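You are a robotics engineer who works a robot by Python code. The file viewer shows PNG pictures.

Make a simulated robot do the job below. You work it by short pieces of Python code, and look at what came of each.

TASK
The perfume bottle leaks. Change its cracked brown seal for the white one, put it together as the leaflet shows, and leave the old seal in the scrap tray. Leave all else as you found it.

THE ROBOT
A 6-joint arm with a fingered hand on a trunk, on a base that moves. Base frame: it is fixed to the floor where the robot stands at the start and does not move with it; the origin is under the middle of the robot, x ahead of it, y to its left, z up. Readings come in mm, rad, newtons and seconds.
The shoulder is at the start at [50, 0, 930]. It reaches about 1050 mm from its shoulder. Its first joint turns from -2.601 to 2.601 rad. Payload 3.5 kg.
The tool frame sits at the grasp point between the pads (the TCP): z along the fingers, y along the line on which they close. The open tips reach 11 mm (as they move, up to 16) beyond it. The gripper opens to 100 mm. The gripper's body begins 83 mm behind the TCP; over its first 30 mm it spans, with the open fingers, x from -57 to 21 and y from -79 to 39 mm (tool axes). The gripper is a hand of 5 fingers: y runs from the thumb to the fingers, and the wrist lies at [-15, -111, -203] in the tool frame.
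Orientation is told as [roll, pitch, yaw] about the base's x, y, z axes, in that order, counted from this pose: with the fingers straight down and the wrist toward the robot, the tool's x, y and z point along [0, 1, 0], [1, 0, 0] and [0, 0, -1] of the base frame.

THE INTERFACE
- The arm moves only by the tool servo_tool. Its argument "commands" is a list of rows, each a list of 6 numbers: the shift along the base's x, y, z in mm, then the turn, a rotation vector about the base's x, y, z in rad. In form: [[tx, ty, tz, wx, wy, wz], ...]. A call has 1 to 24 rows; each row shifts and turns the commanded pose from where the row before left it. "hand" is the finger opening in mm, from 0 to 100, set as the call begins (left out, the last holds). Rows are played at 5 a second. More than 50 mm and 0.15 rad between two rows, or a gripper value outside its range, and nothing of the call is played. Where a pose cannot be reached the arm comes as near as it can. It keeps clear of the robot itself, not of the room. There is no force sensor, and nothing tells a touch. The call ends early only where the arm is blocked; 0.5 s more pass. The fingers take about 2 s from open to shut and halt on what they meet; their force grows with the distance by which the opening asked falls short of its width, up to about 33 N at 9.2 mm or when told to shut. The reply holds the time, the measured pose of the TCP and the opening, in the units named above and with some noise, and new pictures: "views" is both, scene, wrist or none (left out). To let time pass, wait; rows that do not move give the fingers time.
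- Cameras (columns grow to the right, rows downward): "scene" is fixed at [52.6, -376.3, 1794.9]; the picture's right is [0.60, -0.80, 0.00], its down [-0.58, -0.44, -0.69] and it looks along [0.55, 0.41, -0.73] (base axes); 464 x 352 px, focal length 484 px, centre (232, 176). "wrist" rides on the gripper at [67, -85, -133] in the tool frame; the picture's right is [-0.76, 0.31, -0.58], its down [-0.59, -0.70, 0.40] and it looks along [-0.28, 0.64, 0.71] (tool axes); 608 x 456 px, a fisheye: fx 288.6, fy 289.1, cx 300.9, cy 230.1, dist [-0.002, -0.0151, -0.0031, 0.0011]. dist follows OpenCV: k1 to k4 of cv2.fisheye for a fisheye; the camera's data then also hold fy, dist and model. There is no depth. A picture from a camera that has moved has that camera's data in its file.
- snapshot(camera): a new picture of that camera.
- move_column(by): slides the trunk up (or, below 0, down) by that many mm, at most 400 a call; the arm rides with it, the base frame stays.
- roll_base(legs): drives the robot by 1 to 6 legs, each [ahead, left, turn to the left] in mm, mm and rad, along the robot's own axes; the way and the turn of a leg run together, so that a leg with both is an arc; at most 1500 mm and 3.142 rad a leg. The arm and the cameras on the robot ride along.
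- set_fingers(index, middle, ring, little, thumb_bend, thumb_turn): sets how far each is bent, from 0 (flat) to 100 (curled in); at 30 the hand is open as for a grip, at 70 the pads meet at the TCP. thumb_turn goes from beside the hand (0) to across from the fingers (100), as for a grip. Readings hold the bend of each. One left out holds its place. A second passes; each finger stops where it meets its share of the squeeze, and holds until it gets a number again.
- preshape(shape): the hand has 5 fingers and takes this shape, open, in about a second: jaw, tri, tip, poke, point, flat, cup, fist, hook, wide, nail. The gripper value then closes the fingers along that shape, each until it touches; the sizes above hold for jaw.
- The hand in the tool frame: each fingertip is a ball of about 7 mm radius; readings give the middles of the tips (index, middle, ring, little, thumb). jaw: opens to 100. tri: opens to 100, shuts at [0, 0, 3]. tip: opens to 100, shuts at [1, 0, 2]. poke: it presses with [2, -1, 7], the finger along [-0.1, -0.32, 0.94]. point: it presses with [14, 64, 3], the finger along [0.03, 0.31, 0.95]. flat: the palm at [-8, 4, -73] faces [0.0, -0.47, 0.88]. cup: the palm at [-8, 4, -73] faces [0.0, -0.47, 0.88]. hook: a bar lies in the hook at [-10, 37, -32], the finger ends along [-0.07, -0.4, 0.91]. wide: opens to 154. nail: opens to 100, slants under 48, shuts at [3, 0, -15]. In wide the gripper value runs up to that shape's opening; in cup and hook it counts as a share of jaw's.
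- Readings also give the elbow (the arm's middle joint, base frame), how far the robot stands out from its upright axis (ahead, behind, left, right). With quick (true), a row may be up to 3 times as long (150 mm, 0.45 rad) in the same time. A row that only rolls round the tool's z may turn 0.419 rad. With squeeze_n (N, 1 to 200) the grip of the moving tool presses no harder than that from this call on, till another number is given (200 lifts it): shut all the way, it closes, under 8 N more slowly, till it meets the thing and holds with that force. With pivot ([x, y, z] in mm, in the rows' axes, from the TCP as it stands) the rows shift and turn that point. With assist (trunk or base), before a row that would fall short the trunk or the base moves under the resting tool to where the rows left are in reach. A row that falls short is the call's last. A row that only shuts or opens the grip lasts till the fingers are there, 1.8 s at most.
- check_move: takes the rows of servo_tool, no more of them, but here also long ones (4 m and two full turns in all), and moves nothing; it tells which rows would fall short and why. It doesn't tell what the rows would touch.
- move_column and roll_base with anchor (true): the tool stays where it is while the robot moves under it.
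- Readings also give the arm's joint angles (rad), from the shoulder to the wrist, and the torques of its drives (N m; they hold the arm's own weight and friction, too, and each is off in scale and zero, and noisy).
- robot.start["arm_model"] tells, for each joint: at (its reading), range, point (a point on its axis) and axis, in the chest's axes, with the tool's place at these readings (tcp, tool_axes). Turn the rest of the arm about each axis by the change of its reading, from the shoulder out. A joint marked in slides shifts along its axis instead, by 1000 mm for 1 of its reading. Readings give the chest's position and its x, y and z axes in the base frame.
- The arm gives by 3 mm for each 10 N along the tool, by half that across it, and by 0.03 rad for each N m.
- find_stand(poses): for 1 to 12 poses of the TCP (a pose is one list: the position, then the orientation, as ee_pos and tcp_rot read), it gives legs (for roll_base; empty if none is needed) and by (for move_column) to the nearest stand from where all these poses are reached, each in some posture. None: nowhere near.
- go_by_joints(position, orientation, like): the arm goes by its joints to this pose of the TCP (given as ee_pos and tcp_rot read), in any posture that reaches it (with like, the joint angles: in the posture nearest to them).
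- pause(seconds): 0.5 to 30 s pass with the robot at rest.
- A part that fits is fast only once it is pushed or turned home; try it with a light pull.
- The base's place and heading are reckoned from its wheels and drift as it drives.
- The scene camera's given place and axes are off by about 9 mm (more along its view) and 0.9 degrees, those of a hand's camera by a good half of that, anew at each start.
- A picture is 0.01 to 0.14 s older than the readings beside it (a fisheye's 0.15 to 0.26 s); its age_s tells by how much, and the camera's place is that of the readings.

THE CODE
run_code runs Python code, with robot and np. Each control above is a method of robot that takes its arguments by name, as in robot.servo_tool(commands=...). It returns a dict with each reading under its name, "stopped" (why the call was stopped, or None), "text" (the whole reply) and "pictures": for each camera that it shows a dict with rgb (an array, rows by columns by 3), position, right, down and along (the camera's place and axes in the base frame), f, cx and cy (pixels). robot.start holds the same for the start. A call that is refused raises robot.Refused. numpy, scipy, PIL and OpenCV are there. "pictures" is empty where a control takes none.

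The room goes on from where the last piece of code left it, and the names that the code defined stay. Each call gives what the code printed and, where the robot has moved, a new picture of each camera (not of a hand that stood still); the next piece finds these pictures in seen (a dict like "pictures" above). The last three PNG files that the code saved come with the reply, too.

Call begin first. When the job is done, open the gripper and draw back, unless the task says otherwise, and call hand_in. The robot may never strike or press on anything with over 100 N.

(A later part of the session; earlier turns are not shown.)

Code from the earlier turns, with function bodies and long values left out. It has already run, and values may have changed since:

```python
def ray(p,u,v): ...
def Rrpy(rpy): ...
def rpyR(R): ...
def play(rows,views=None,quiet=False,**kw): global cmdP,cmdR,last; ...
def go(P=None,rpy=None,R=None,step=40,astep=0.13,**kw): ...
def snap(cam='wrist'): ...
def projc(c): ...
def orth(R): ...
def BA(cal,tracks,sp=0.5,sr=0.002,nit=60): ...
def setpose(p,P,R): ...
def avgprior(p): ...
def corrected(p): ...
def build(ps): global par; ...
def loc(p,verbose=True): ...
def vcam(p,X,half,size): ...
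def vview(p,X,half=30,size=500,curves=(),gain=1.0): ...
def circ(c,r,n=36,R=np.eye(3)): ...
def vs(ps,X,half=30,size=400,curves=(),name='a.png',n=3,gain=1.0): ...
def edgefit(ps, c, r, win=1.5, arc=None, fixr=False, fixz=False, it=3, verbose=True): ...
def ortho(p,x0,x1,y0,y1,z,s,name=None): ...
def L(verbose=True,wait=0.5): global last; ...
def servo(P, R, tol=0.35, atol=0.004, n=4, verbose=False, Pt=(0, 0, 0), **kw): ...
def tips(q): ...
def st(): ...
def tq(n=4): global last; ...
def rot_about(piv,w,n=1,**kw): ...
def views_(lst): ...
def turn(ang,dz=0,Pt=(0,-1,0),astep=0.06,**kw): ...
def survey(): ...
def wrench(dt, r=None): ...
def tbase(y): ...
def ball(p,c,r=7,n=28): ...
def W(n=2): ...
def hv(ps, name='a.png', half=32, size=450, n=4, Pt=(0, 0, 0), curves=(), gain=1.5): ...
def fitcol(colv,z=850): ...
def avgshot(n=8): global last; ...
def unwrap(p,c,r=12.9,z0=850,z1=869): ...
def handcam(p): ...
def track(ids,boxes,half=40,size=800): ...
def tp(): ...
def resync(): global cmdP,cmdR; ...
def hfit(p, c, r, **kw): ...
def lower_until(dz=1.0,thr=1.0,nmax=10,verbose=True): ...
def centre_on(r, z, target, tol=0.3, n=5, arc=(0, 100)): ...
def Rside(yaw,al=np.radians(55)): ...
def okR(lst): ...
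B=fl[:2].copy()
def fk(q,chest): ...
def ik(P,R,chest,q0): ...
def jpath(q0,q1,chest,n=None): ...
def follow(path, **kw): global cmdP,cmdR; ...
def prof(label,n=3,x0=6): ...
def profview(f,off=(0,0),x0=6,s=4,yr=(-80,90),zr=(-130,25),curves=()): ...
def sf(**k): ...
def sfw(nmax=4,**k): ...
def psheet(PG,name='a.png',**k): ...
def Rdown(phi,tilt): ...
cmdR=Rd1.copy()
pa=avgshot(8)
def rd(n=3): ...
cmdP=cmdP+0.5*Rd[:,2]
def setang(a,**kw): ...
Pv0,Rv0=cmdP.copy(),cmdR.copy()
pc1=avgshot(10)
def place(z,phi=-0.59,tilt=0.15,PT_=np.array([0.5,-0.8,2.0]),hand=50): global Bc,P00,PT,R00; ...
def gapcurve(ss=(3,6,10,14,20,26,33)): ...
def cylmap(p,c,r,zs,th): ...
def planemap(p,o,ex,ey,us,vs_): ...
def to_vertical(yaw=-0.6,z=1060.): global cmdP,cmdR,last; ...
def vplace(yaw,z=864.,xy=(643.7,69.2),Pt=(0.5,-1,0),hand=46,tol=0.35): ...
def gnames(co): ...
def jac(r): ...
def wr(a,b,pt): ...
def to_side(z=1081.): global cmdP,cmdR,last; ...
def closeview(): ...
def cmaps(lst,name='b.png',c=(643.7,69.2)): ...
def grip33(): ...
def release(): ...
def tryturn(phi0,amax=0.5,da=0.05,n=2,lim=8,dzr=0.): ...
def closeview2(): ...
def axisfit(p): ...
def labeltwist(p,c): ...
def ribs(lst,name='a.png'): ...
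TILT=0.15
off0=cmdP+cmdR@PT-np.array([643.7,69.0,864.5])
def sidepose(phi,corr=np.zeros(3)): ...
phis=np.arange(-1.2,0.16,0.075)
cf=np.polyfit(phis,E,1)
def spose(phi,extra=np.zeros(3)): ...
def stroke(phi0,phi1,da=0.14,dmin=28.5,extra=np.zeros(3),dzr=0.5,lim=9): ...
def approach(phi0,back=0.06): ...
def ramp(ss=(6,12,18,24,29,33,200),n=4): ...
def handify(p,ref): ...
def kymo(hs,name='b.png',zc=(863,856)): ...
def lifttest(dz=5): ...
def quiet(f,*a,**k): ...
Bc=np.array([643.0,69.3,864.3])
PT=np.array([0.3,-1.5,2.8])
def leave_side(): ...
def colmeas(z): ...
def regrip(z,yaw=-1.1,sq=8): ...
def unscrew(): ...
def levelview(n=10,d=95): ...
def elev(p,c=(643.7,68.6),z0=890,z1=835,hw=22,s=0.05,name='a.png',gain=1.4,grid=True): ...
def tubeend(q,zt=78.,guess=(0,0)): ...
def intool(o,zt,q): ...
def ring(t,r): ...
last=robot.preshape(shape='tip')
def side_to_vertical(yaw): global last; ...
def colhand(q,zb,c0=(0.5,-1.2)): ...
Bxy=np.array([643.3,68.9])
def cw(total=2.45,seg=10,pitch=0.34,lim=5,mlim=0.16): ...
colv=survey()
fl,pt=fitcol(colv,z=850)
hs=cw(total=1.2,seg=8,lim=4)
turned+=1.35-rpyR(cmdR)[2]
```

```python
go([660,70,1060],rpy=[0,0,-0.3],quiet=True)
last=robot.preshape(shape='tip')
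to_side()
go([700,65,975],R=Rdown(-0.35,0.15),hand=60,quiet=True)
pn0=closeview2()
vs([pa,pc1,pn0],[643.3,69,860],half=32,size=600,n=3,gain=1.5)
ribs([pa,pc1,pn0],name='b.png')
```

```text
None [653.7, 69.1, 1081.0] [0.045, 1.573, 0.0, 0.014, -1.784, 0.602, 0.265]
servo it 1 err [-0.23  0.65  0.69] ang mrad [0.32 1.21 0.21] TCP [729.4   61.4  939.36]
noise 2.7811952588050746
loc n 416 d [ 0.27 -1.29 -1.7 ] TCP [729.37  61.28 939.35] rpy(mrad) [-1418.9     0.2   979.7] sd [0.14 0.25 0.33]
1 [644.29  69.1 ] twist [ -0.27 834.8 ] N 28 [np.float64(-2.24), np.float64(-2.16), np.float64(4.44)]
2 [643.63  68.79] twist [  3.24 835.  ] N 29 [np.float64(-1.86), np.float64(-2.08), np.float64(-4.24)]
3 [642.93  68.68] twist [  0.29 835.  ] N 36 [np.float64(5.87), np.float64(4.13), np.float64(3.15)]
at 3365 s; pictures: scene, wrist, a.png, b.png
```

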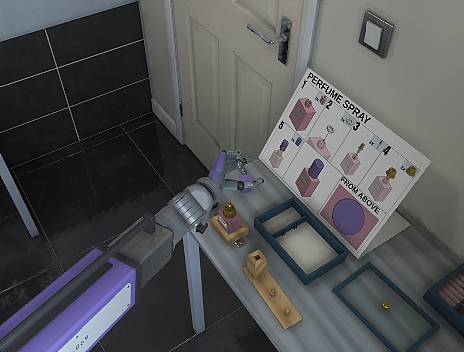

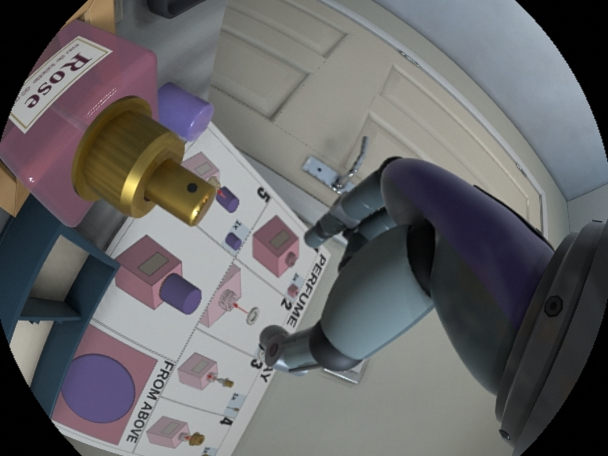

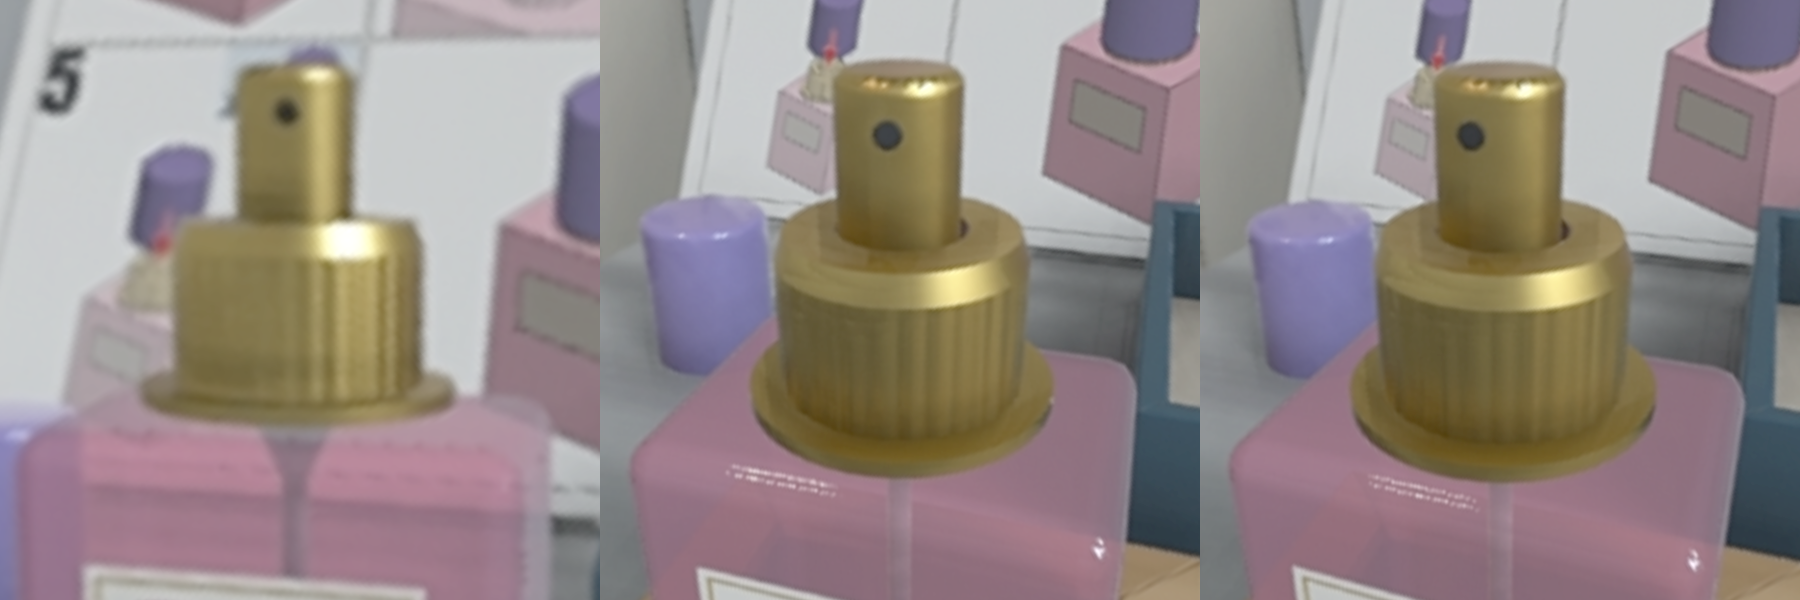

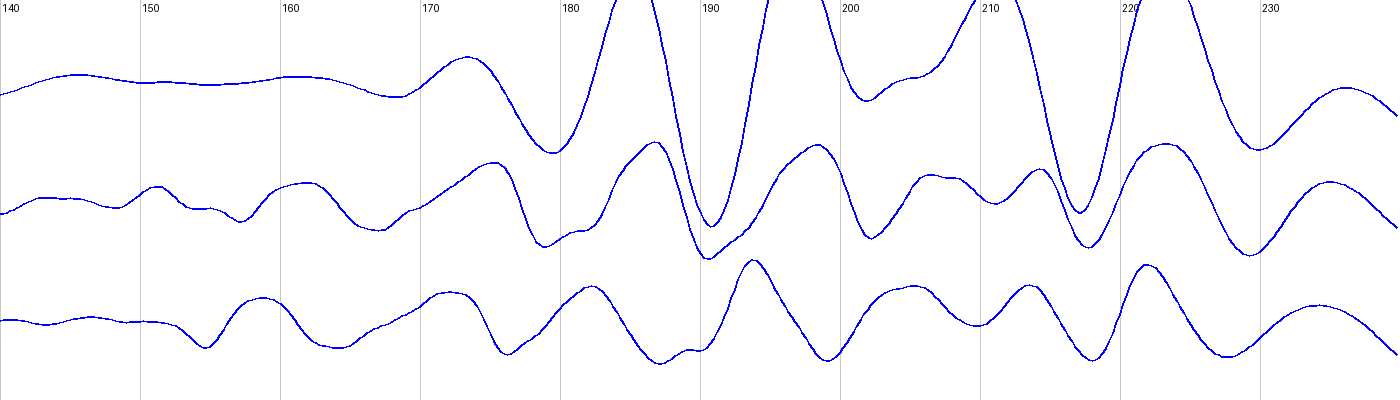

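```python
Bc=np.array([643.1,68.9,863.6]); PT=np.array([0.3,-1.8,2.8]); print(TILT)
go(Pv0+[0,0,18],R=Rv0,quiet=True,astep=0.08,hand=58)
P_,R_=spose(0.09)
go(P_+[0,0,55],R=R_,quiet=True,astep=0.1)
go(P_+[0,0,25],R=R_,quiet=True,step=12)
es=[]
for i in range(3):
    q=L(); es.append(Bc+[0,0,25]-(q['P']+q['R']@PT))
print(np.array(es))
off0=off0+np.mean(es,0); print(off0)
```

```text
0.15
loc n 192 d [ 1.02 -0.55 -1.27] TCP [641.56  70.4  886.24] rpy(mrad) [-1417.9    -0.1  1665.2] sd [0.4  0.43 0.49]
loc n 193 d [ 0.98 -0.36 -2.57] TCP [641.43  70.54 885.33] rpy(mrad) [-1420.6    -0.1  1664.9] sd [0.36 0.27 0.36]
loc n 188 d [ 0.05 -0.3  -0.7 ] TCP [640.72  70.55 886.66] rpy(mrad) [-1416.2    -1.   1664.6] sd [0.28 0.34 0.32]
[[-1.34  0.03  3.08]
 [-1.21 -0.11  3.99]
 [-0.5  -0.11  2.67]]
[0.22 0.5  1.62]
at 3371 s; pictures: scene, wrist
```

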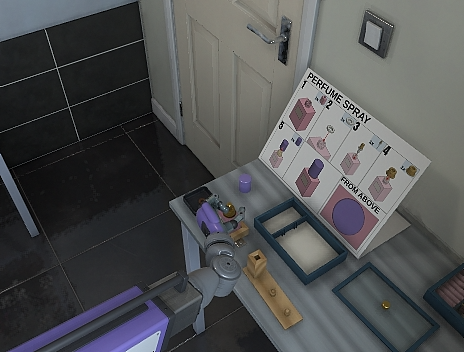

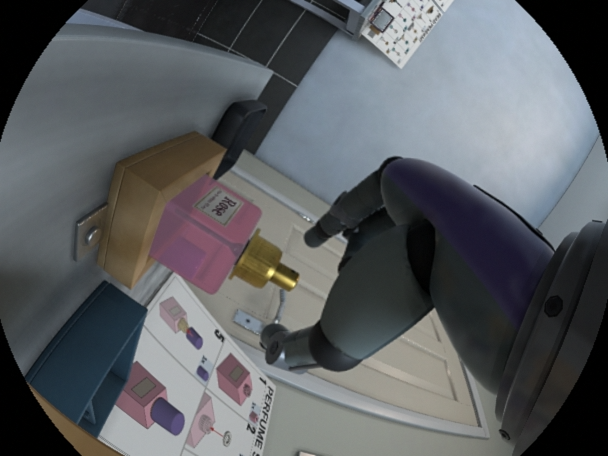

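```python
follow([(spose(f)[0]+[0,0,25],spose(f)[1]) for f in np.linspace(0.09,-0.59,6)[1:]])
P_,R_=spose(-0.59); go(P_+[0,0,4],R=R_,quiet=True,step=10)
es=[]
for i in range(3):
    q=L(); es.append(Bc+[0,0,4]-(q['P']+q['R']@PT))
print(np.array(es)); print(cmdP,last['ee_pos'])
```

```text
loc n 189 d [ 0.41 -0.34  0.36] TCP [642.7   72.97 870.52] rpy(mrad) [-1420.3    -3.2   989. ] sd [0.44 0.42 0.45]
loc n 199 d [ 0.06 -0.36 -0.18] TCP [642.32  73.05 870.17] rpy(mrad) [-1421.1    -3.6   989.5] sd [0.34 0.41 0.45]
loc n 200 d [ 0.26 -0.52 -0.03] TCP [642.54  72.91 870.16] rpy(mrad) [-1421.     -2.4   989.4] sd [0.4  0.41 0.3 ]
[[-0.89 -1.07 -2.2 ]
 [-0.51 -1.15 -1.85]
 [-0.73 -1.01 -1.84]]
[640.72  73.35 869.95] [642.3, 72.7, 870.0]
at 3376 s; pictures: scene, wrist
```

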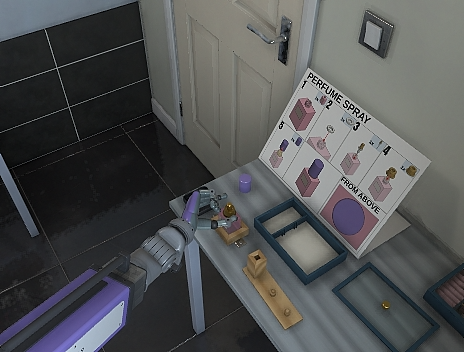

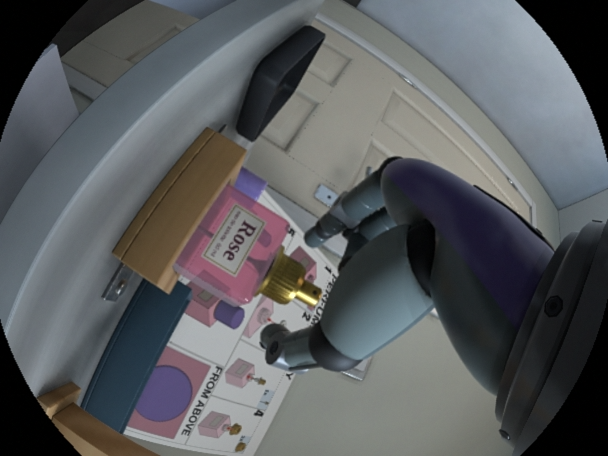

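```python
off0=off0+np.array([-0.7,-1.0,-1.9])
follow([spose(f,np.array([0,0,1.])) for f in np.linspace(-0.59,0.15,7)])
phis2=np.linspace(0.1,-1.1,9); E=[]; sw2=[]
for f in phis2:
    follow([spose(f)])
    qs=[L(verbose=False) for k in range(3)]
    e=np.mean([Bc-(q['P']+q['R']@PT) for q in qs],0); E.append(e)
    sw2.append(tq(6))
    print(round(f,2),e.round(2),(Bc-(np.array(last['ee_pos'])+Rrpy(last['tcp_rot'])@PT)).round(2),sw2[-1].round(2))
E=np.array(E); sw2=np.array(sw2)
```

```text
0.1 [ 0.35 -0.12  0.17] [ 2.1  -0.21  0.22] [  0.46  14.2   -0.21 -11.39   0.79   0.43   0.05]
-0.05 [ 0.88 -0.29 -0.83] [ 1.35 -0.39 -0.18] [  0.29  13.91  -0.36 -11.99   0.65   0.52   0.04]
-0.2 [-0.07  0.45 -0.66] [ 1.88 -0.11 -1.98] [  0.38  13.53  -0.37 -12.34   0.46   0.69   0.02]
-0.35 [ 0.22  0.01 -0.54] [ 0.23  0.   -1.28] [  0.41  13.4   -0.31 -12.67   0.25   0.92   0.04]
-0.5 [ 0.36  0.03 -1.51] [ 0.86  0.08 -1.78] [  0.22  13.53  -0.39 -12.19   0.     1.13   0.03]
-0.65 [-0.21  0.08 -1.07] [-0.09 -0.32 -0.88] [  0.37  13.92  -0.28 -12.15  -0.21   0.94   0.02]
-0.8 [-0.13  0.05 -2.25] [ 0.07  0.1  -1.78] [  0.41  14.16  -0.24 -11.81  -0.43   0.71   0.  ]
-0.95 [ 0.54  0.57 -0.22] [ 0.76 -0.04  0.4 ] [  0.46  14.74  -0.34 -11.27  -0.64   0.54   0.04]
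-1.1 [-0.14 -1.06 -1.44] [ 1.86 -1.66 -2.58] [  0.19  15.05  -0.39 -10.92  -0.81   0.39   0.03]
at 3427 s; pictures: scene, wrist
```

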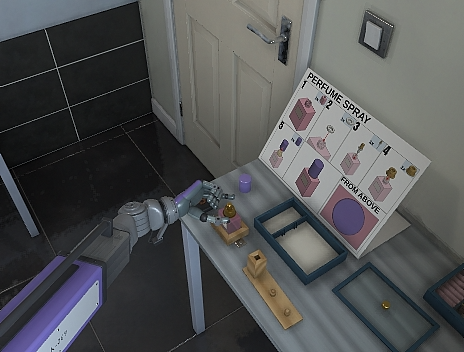

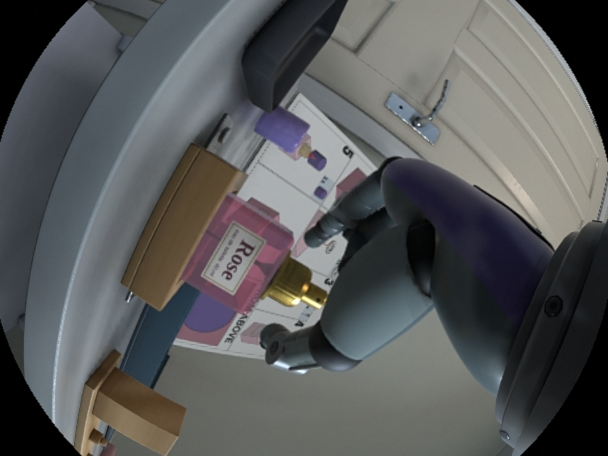

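```python
cf2=np.polyfit(phis2,E,1); print(cf2)
def spose2(f,extra=np.zeros(3)): return spose(f,cf2[0]*f+cf2[1]+extra)
def approach2(f0=0.08):
    fc=np.arctan2(cmdR[1,2],cmdR[0,2])
    follow([spose2(f,np.array([0,0,0.5])) for f in np.linspace(fc,f0+0.07,9)[1:]])
    follow([spose2(f0)])
    cs=[]
    for i in range(3):
        q=L(verbose=False); cs.append(q['R'].T@(Bc-q['P']))
    print('collar in tool',np.mean(cs,0).round(2),'want',PT)
def stroke2(phi0,phi1,da=0.1,dmin=29.5,lim=9):
    hs=[snap()]; n_=int(np.ceil(abs(phi1-phi0)/da))
    for f_ in np.linspace(phi0,phi1,n_+1)[1:]:
        follow([spose2(f_,np.array([0,0,0.34*(f_-phi0)]))])
        T=np.array(last['fingertips']); d=np.linalg.norm(T[0]-T[4])
        a=dict(t=tq(3),q=np.array(last['joint angles']),ch=np.array(last['chest position']))
        bt=np.array([np.interp(f_,phis2[::-1],sw2[::-1,j]) for j in range(7)])
        w=wr(a,dict(t=bt),Bc); hs.append(snap())
        print(round(f_,2),d.round(1),T[[0,4]].tolist(),w.round(2))
        if d<dmin or np.linalg.norm(w[:3])>lim: print('halt'); break
    return hs
approach2(0.08)
ramp((6,12,18))
h0=snap(); vs([h0],Bc,half=35,size=600,gain=1.5)
```

```text
[[ 0.39  0.21  0.92]
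 [ 0.4   0.08 -0.47]]
collar in tool [ 0.88 -1.8   2.45] want [ 0.3 -1.8  2.8]
[(6, 36.8, 20.2), (12, 36.5, 18.6), (18, 35.5, 18.1)] [[2.5, 16.2, 4.3], [-3.1, -18.7, 1.5]]
at 3443 s; pictures: scene, wrist, a.png
```

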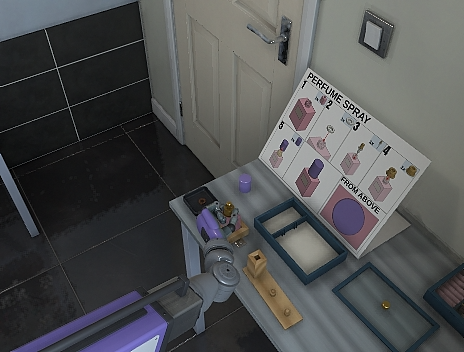

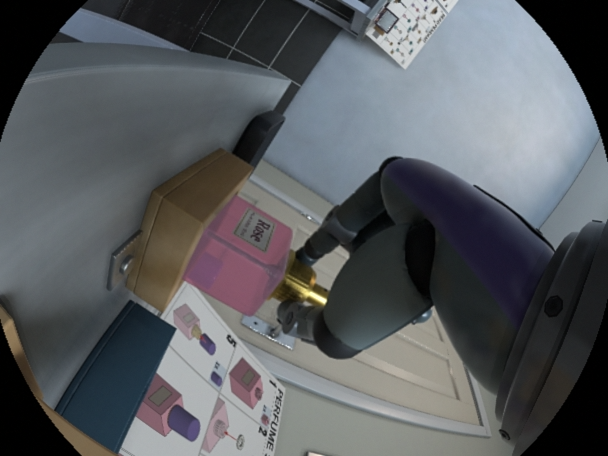

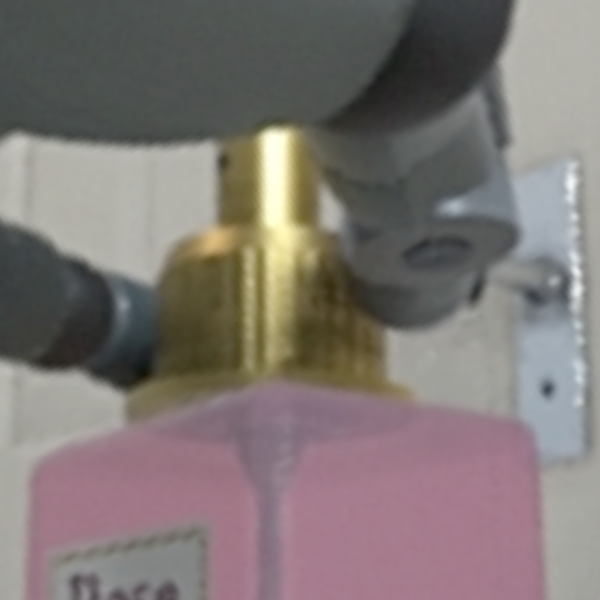

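```python
release()
Bc=np.array([643.1,68.9,861.7])
follow([spose2(0.15)]); follow([spose2(0.08)])
cs=[]
for i in range(3):
    q=L(verbose=False); cs.append(q['R'].T@(Bc-q['P']))
print('collar in tool',np.mean(cs,0).round(2),'want',PT)
ramp((6,12,18))
h0=snap(); vs([h0],Bc,half=35,size=600,gain=1.5)
```

```text
collar in tool [ 0.41 -1.68  1.37] want [ 0.3 -1.8  2.8]
[(6, 36.3, 21.5), (12, 35.6, 23.9), (18, 34.9, 18.6)] [[0.9, 16.7, 2.3], [0.0, -18.2, 3.5]]
at 3461 s; pictures: scene, wrist, a.png
```

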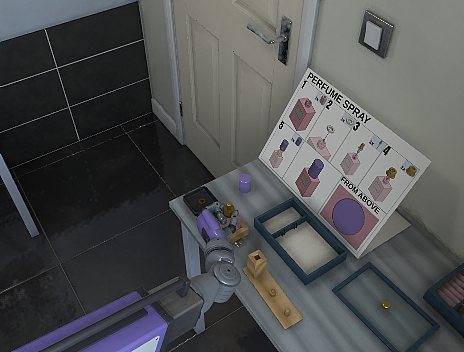

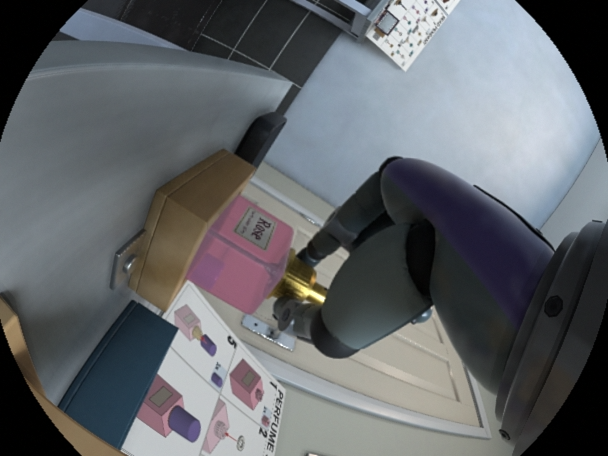

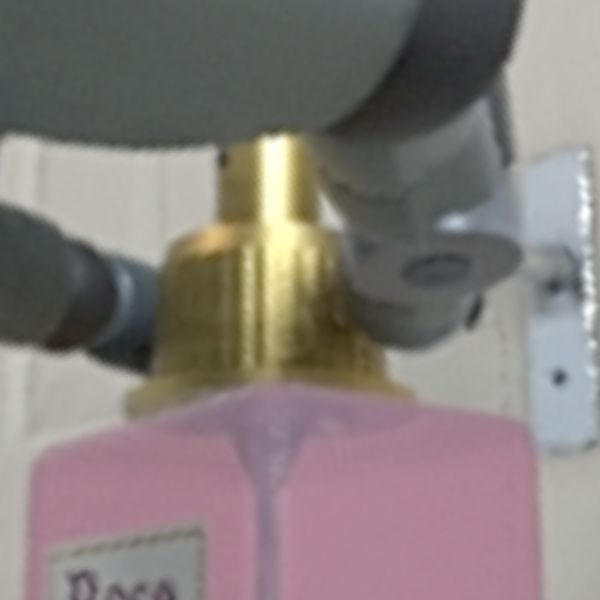

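```python
out=[]
for s in (24,29):
    play([[0]*6]*4,quiet=True,hand=0,squeeze_n=s); r=robot.pause(seconds=1.0); T=np.array(r['fingertips']); print(s,np.linalg.norm(T[0]-T[4]).round(1),T[[0,4]].tolist())
hs=stroke2(0.08,-0.5,da=0.075)
kymo(hs); vs(hs,Bc,half=30,size=380,n=5,gain=1.5)
```

```text
24 34.6 [[1.1, 16.4, 3.3], [0.0, -18.2, 3.5]]
29 34.1 [[0.3, 15.9, 3.3], [0.0, -18.2, 3.5]]
0.01 34.1 [[0.3, 15.9, 3.3], [0.0, -18.2, 3.5]] [-0.4   1.26 -2.8   0.06 -0.16 -0.15]
-0.06 34.7 [[0.3, 15.9, 3.3], [0.0, -18.8, 3.7]] [ 0.91  2.39 -2.62 -0.01 -0.03 -0.3 ]
-0.14 35.3 [[1.3, 16.5, 3.0], [0.0, -18.8, 3.7]] [ 1.4   2.59 -0.65  0.03 -0.08 -0.31]
-0.21 33.6 [[0.7, 14.8, 3.1], [0.0, -18.8, 3.7]] [ 1.7   2.42 -2.83  0.03 -0.02 -0.21]
-0.28 31.9 [[0.7, 14.8, 3.1], [0.4, -17.1, 3.2]] [ 2.68  0.41 -2.85  0.05 -0.05  0.06]
-0.35 31.9 [[0.7, 14.8, 3.1], [0.4, -17.1, 3.2]] [ 2.95  0.95 -3.28 -0.02 -0.22 -0.2 ]
-0.43 9.1 [[1.6, 3.8, 1.0], [2.0, -4.9, -1.6]] [23.12 -5.15 -3.07 -0.16  0.01  0.2 ]
halt
at 3480 s; pictures: scene, wrist, b.png, a.png
```

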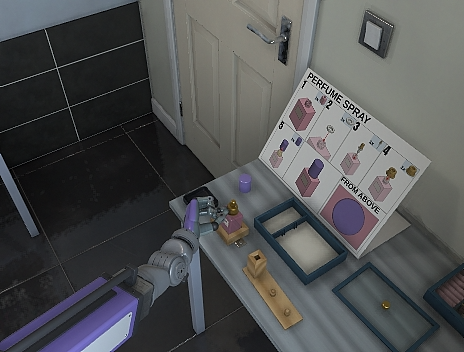

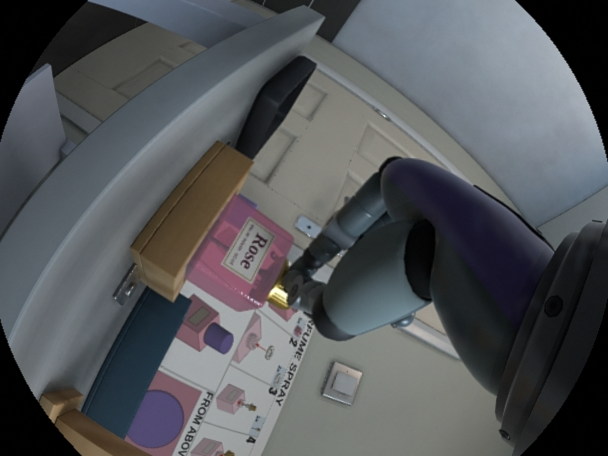

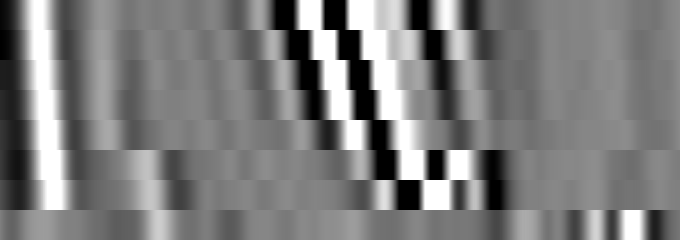

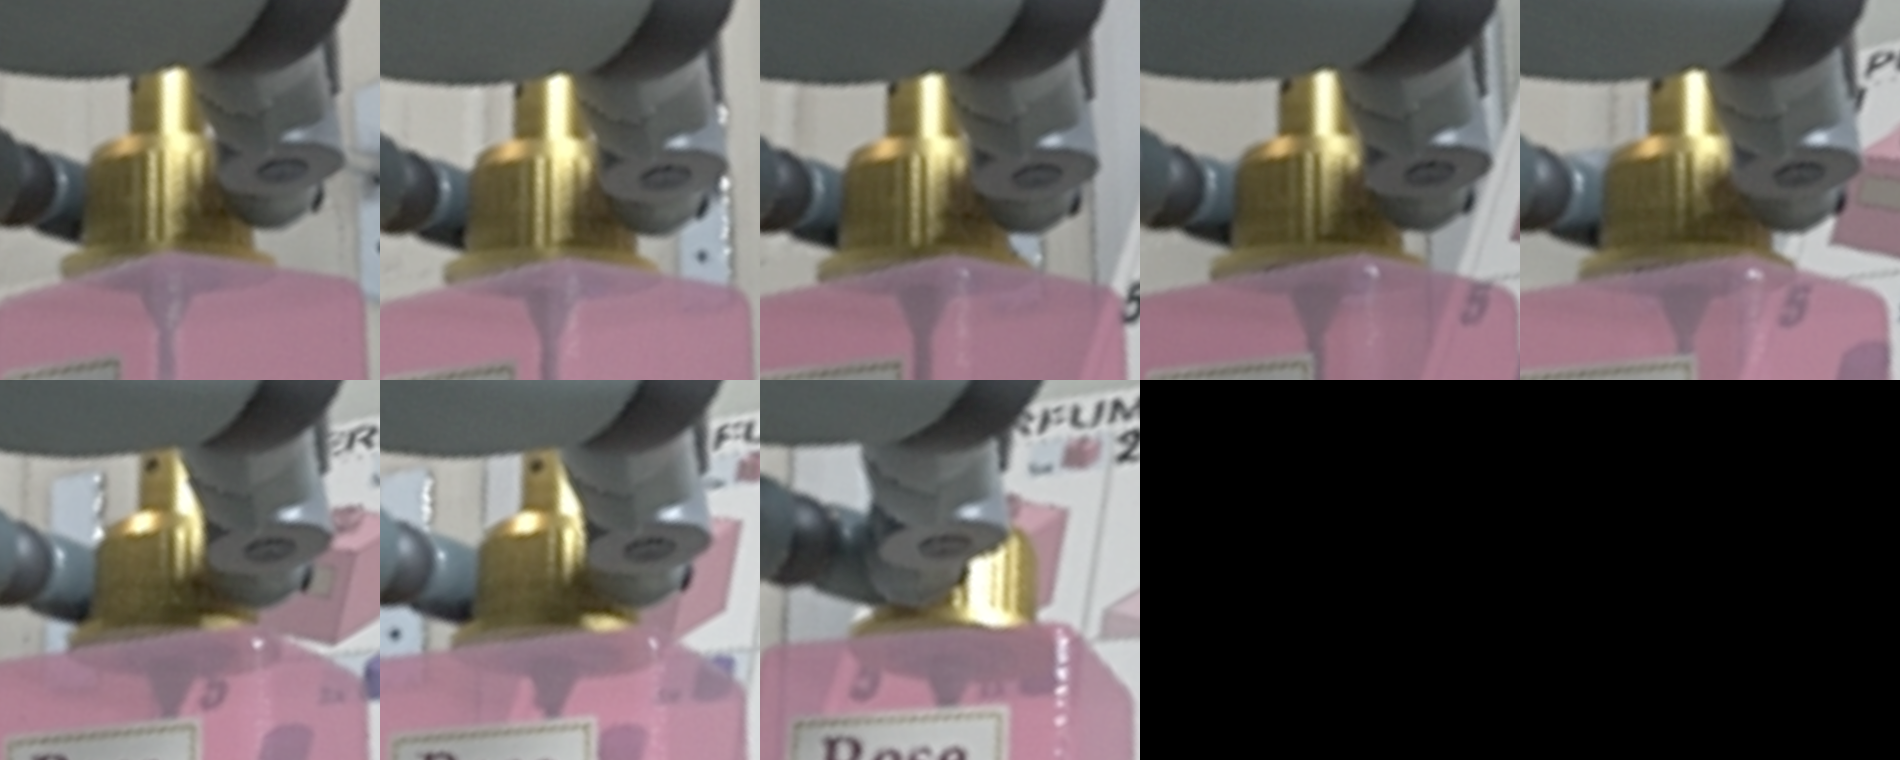

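```python
go(cmdP-cmdR[:,2]*24,R=cmdR,quiet=True,step=3)
play([[0]*6]*6,quiet=True,hand=58,squeeze_n=6)
go(cmdP+[0,0,45],R=cmdR,quiet=True,step=15)
pn1=closeview2()
vs([pc1,pn0,pn1],[643.3,69,860],half=32,size=600,n=3,gain=1.5)
ribs([pc1,pn0,pn1],name='b.png')
```

```text
servo it 2 err [ 0.76  0.52 -0.53] ang mrad [-0.61 -0.08  0.08] TCP [728.41  61.53 940.57]
noise 1.2407287949863715
loc n 429 d [ 0.79 -0.06 -1.24] TCP [728.45  61.56 940.64] rpy(mrad) [-1417.      0.6   979.3] sd [0.16 0.26 0.34]
1 [643.63  68.79] twist [  3.24 835.  ] N 29 [np.float64(-1.86), np.float64(-2.08), np.float64(-4.24)]
2 [642.93  68.68] twist [  0.29 835.  ] N 36 [np.float64(5.87), np.float64(4.13), np.float64(3.15)]
3 [644.36  71.55] twist [-10.56 834.05] N 32 [np.float64(1.2), np.float64(1.63), np.float64(2.31)]
at 3495 s; pictures: scene, wrist, a.png, b.png
```

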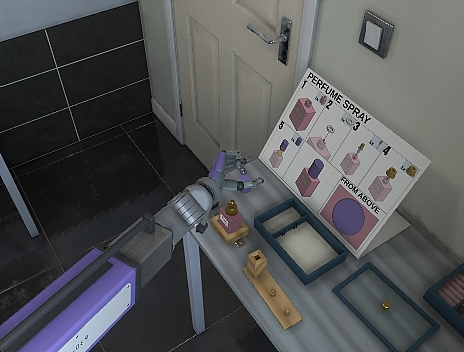

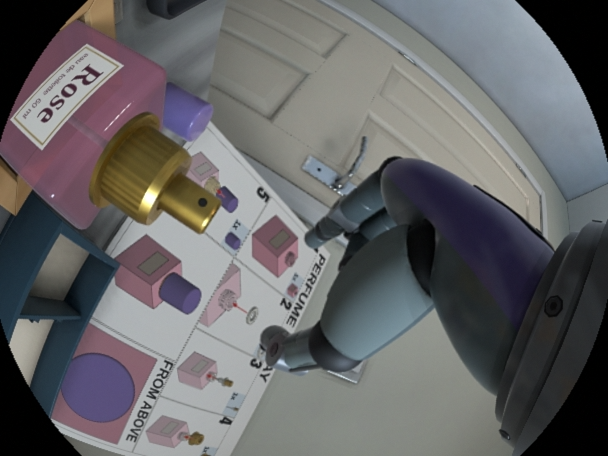

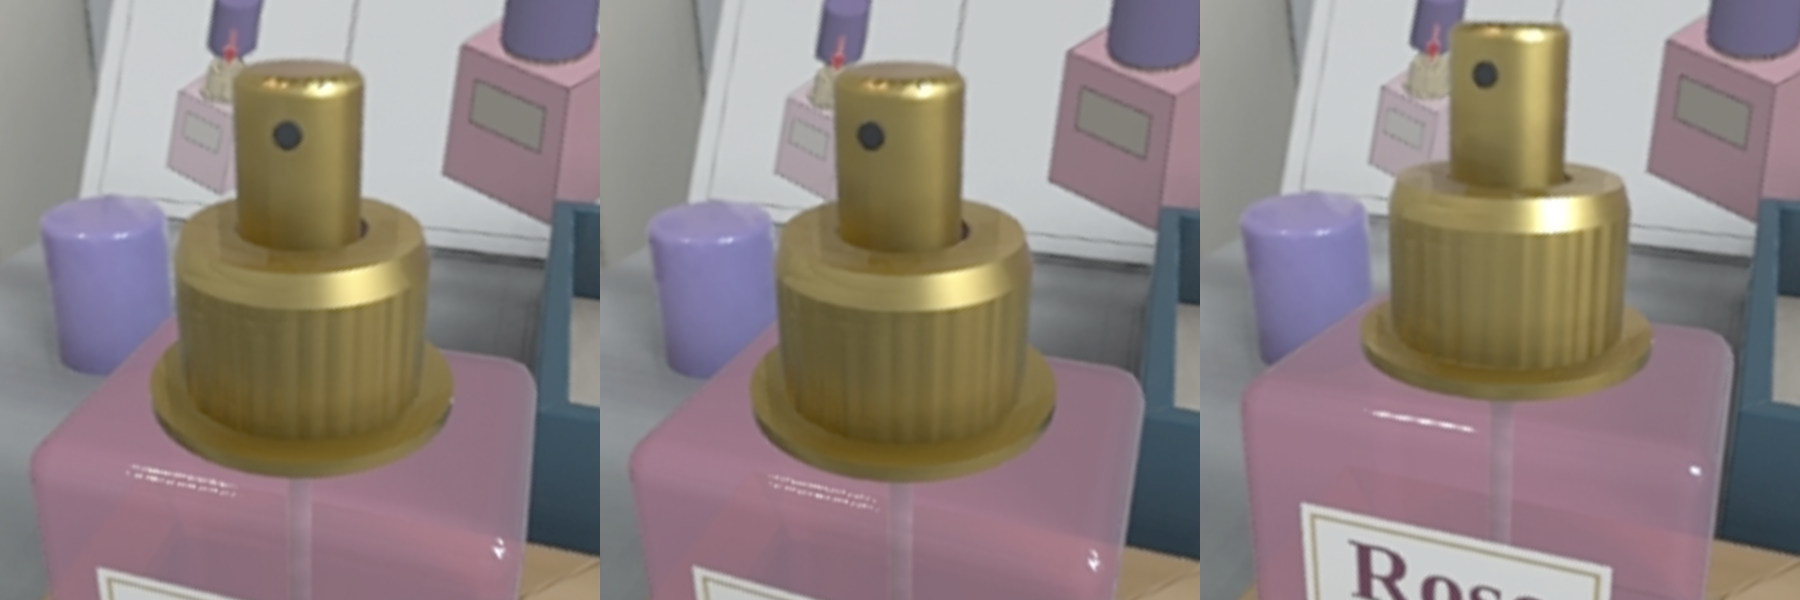

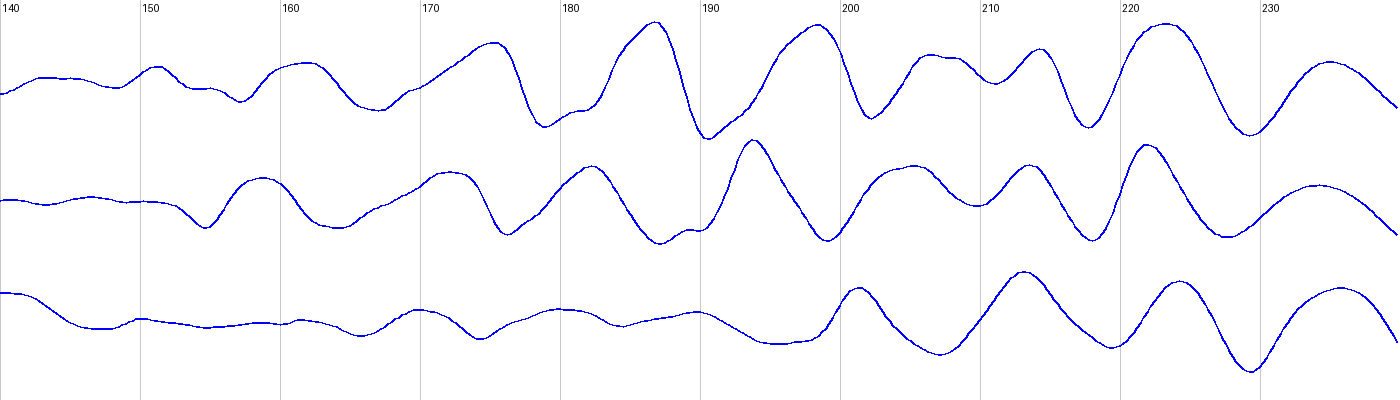

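```python
go(Pv0+[0,0,18],R=Rv0,quiet=True,astep=0.08); v1=L()
P_,R_=spose2(0.09); go(P_+[0,0,62],R=R_,quiet=True,astep=0.1); v2=L()
P_,R_=spose2(-1.1); go(P_+[0,0,62],R=R_,quiet=True,astep=0.1); v3=L()
pk_=vs([pn1,v1,v2,v3],[650,67,866],half=32,size=480,n=4,gain=1.6)
```

```text
loc n 406 d [ 1.27  0.41 -1.27] TCP [646.64  70.12 923.67] rpy(mrad) [-1419.8     0.2   990. ] sd [0.2  0.27 0.32]
loc n 235 d [ 0.1   0.15 -1.02] TCP [641.37  71.24 909.69] rpy(mrad) [-1420.1     0.2  1665.7] sd [0.17 0.32 0.32]
loc n 213 d [-0.33 -1.12 -0.18] TCP [644.62  72.99 907.02] rpy(mrad) [-1420.3    -3.1   479.4] sd [0.3  0.38 0.38]
at 3503 s; pictures: scene, wrist, a.png
```

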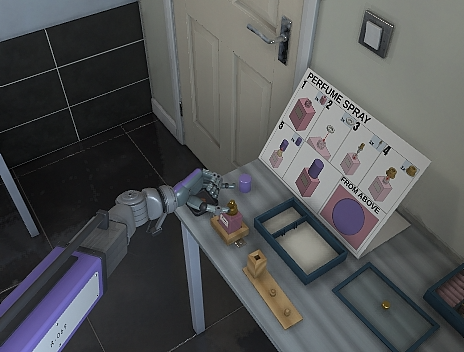

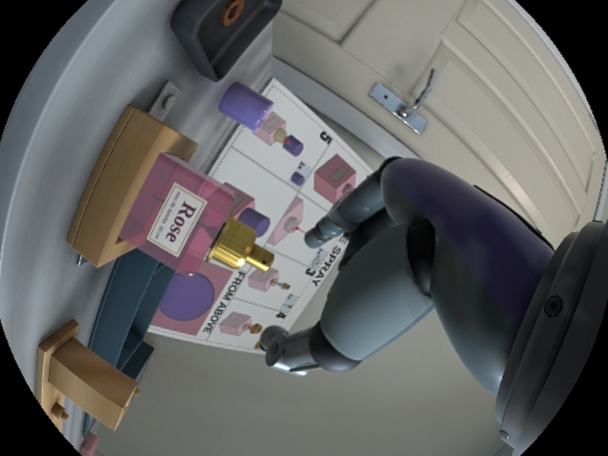

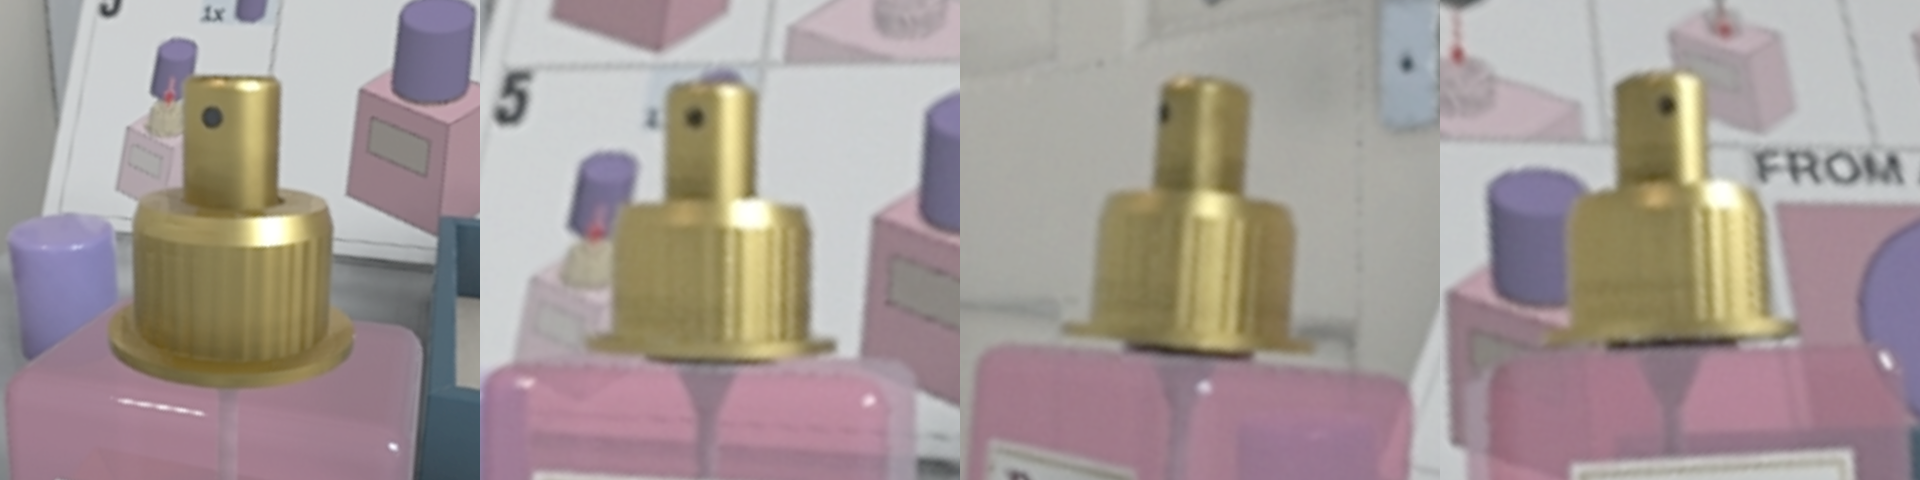

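```python
def tr(pts):
    o=[pk_(*p) for p in pts]
    A=np.zeros((3,3));b=np.zeros(3)
    for v,x,y in o:
        O,D=ray(v,x,y); M=np.eye(3)-np.outer(D,D); A+=M; b+=M@O
    return np.linalg.solve(A,b)
top=tr([(232,77),(711,82),(1206,78),(1660,74)]); flc=tr([(231,336),(711,346),(1188,337),(1672,333)])
print(top,flc,(top-flc)/np.linalg.norm(top-flc),np.linalg.norm(top-flc))
```

```text
[652.88  68.   887.54] [648.95  68.32 852.69] [ 0.11 -0.01  0.99] 35.07112643241959
at 3503 s; pictures: none, as the robot has not moved
```

```python
Bc=np.array([650.3,68.2,864.8]); f=-0.3
P_,R_=spose2(f); go(P_+[0,0,50],R=R_,quiet=True,astep=0.1,hand=56); go(P_,R=R_,quiet=True,step=10)
for i in range(2):
    qs=[L(verbose=False) for k in range(2)]
    e=np.mean([Bc-(q['P']+q['R']@PT) for q in qs],0); print(e)
    if np.linalg.norm(e)<0.7: break
    go(cmdP+e,R=cmdR,quiet=True)
ramp((5,7))
h0=snap(); t0=tq(4)
def Ws(t0):
    a=dict(t=tq(3),q=np.array(last['joint angles']),ch=np.array(last['chest position'])); return wr(a,dict(t=t0),Bc)
hs=[h0]
for i in range(5):
    go(cmdP+np.array([-7.2,0.7,-1.5])/5,R=cmdR,quiet=True); print(Ws(t0).round(2),np.array(last['fingertips'])[[0,4]].tolist()); hs.append(snap())
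vs(hs,[645,68,845],half=45,size=450,n=3,gain=1.6)
```

```text
[ 0.33 -0.33 16.26]
[-2.06 -0.32  1.13]
[(5, 35.8, 27.3), (7, 35.1, 24.1)] [[0.7, 16.0, 2.7], [0.1, -19.1, 1.2]]
[ 0.14 -0.28  0.34  0.01  0.26  0.26] [[0.7, 16.0, 2.7], [0.1, -19.1, 1.2]]
[-0.06  0.27 -1.6   0.01  0.14  0.17] [[0.7, 16.0, 2.7], [-0.1, -19.6, 2.6]]
[-1.3  -0.59 -2.54  0.07  0.07  0.22] [[0.8, 15.7, 2.9], [0.2, -18.4, 3.5]]
[-2.06 -1.64 -3.21  0.07  0.    0.24] [[1.1, 15.5, 3.2], [0.0, -17.8, 2.0]]
[-2.61 -0.1  -3.4   0.01 -0.11 -0.16] [[1.1, 15.5, 3.2], [0.0, -17.8, 2.0]]
at 3531 s; pictures: scene, wrist, a.png
```

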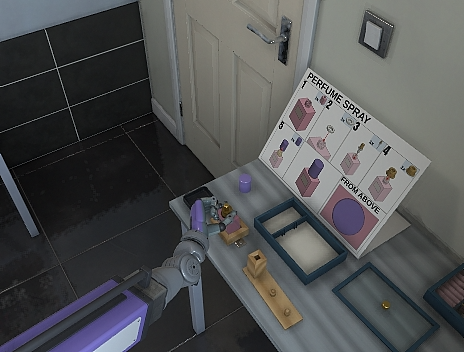

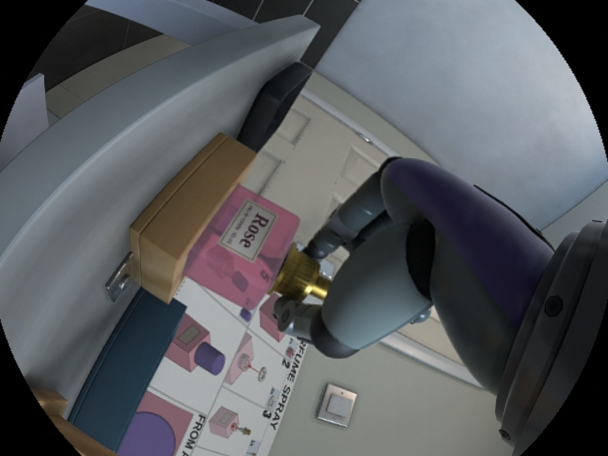

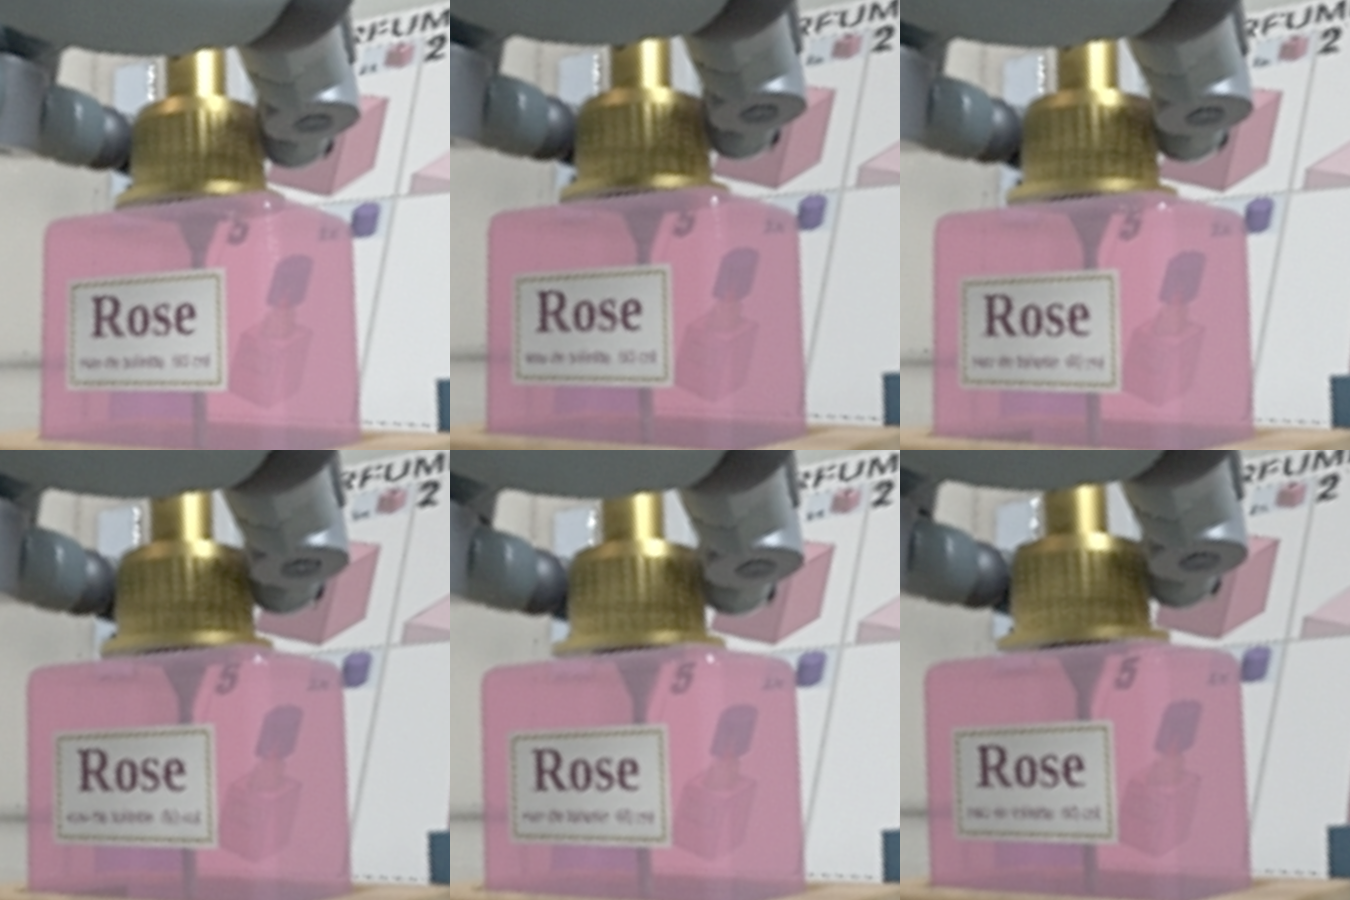

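```python
print(last['text'][:600])
for i in range(2):
    q=L(); print(q['P']+q['R']@PT)
print(cmdP,last['ee_pos'],last['chest position'])
vs([q],[645,68,835],half=60,size=800,gain=1.6)
```

```text
time: 3531.3
ee_pos: [640.5, 71.6, 867.4]
tcp_rot: [-1.421, 0.0, 1.271]
finger_gap: 25.8
shape: tip
bend: [64.0, 100.0, 100.0, 100.0, 61.0, 100.0]
fingertips: [[1.1, 15.5, 3.2], [-8.6, -14.4, -49.0], [-23.7, -19.2, -55.1], [-32.2, -17.3, -62.2], [0.0, -17.8, 2.0]]
joint angles: [-0.049, 1.143, 0.0, 0.033, -0.801, 0.424, -0.761]
joint torques: [-0.41, 10.09, -0.59, -13.33, 0.15, 0.21, 0.21]
elbow: [328.1, 17.6, 955.5]
trunk travel left (down, up): [-623.0, 87.0]
robot x, y, heading: [-99.8, -1.7, 0.002]
stands out: [757.0, 310.0, 310.0, 310.0]
chest position: [-98.7, 0.9, 1124.9]
chest axes: [[
loc n 185 d [ 1.02 -0.71 -1.87] TCP [641.71  70.9  865.83] rpy(mrad) [-1422.7    -1.8  1270.9] sd [0.43 0.49 0.53]
[643.78  68.37 865.12]
loc n 183 d [ 1.21 -0.77 -1.93] TCP [641.91  70.83 865.76] rpy(mrad) [-1422.9    -1.3  1270.7] sd [0.44 0.51 0.51]
[643.98  68.31 865.05]
[637.5   71.26 880.58] [640.5, 71.6, 867.4] [-98.7, 0.9, 1124.9]
at 3532 s; pictures: scene, wrist, a.png
```

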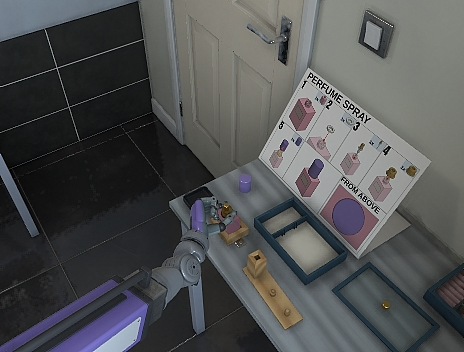

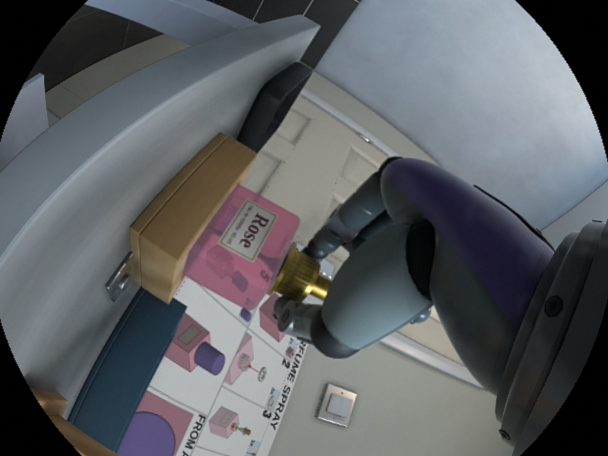

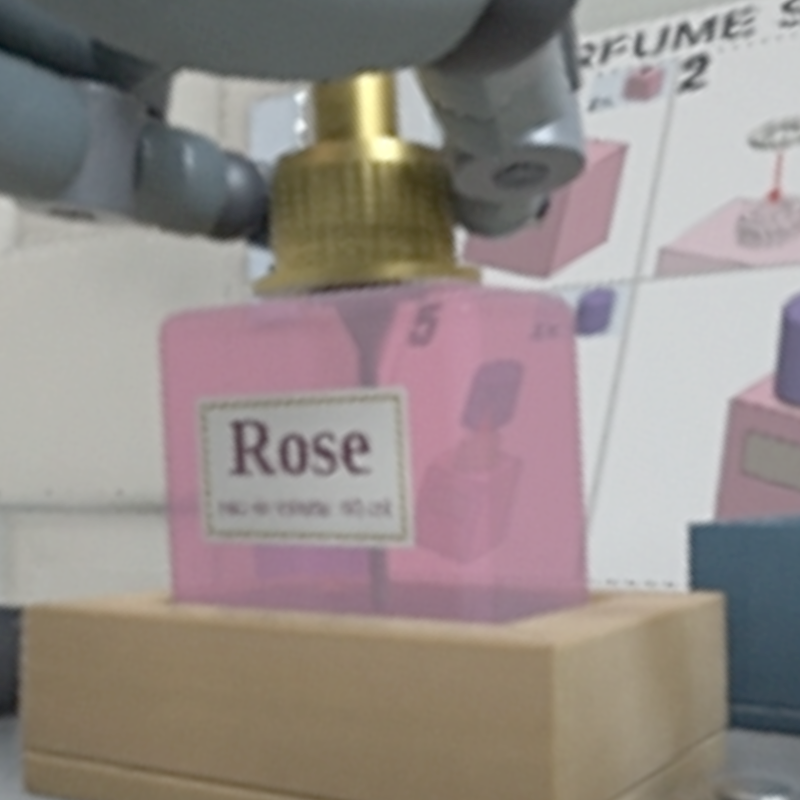

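```python
for i in range(3):
    go(cmdP+np.array([0.3,0.1,-0.8]),R=cmdR,quiet=True); print(Ws(t0).round(2),np.array(last['fingertips'])[[0,4]].tolist())
play([[0]*6]*6,quiet=True,hand=56)
go(cmdP+[0,0,55],R=cmdR,quiet=True,step=15)
q=resync(); print(cmdP)
pn1=closeview2()
vs([pc1,pn0,pn1],[643.3,69,860],half=32,size=600,n=3,gain=1.5)
ribs([pc1,pn0,pn1],name='b.png'); print(cmdP,last['ee_pos'])
```

```text
[-2.68 -1.68 -3.52  0.09 -0.09  0.32] [[1.1, 15.5, 3.2], [0.0, -17.8, 2.0]]
[-1.21 -0.56 -3.9   0.05  0.06  0.14] [[1.1, 15.5, 3.2], [0.0, -17.8, 2.0]]
[-1.28 -0.94 -3.78  0.02 -0.03  0.19] [[1.1, 15.5, 3.2], [0.0, -17.8, 2.0]]
[641.18  71.2  916.84]
servo it 2 err [-0.02  0.57 -0.25] ang mrad [-0.39  1.49  1.16] TCP [729.18  61.48 940.3 ]
noise 1.5040905370493802
loc n 423 d [ 0.24 -1.39 -0.95] TCP [729.08  61.52 940.44] rpy(mrad) [-1418.1    -0.5   978.4] sd [0.13 0.14 0.29]
1 [643.63  68.79] twist [  3.24 835.  ] N 29 [np.float64(-1.86), np.float64(-2.08), np.float64(-4.24)]
2 [642.93  68.68] twist [  0.29 835.  ] N 36 [np.float64(5.87), np.float64(4.13), np.float64(3.15)]
3 [643.97  68.88] twist [  1.92 834.8 ] N 26 [np.float64(-1.3), np.float64(-2.32), np.float64(-2.74)]
[728.17  62.21 939.52] [729.4, 62.8, 939.6]
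at 3553 s; pictures: scene, wrist, a.png, b.png
```

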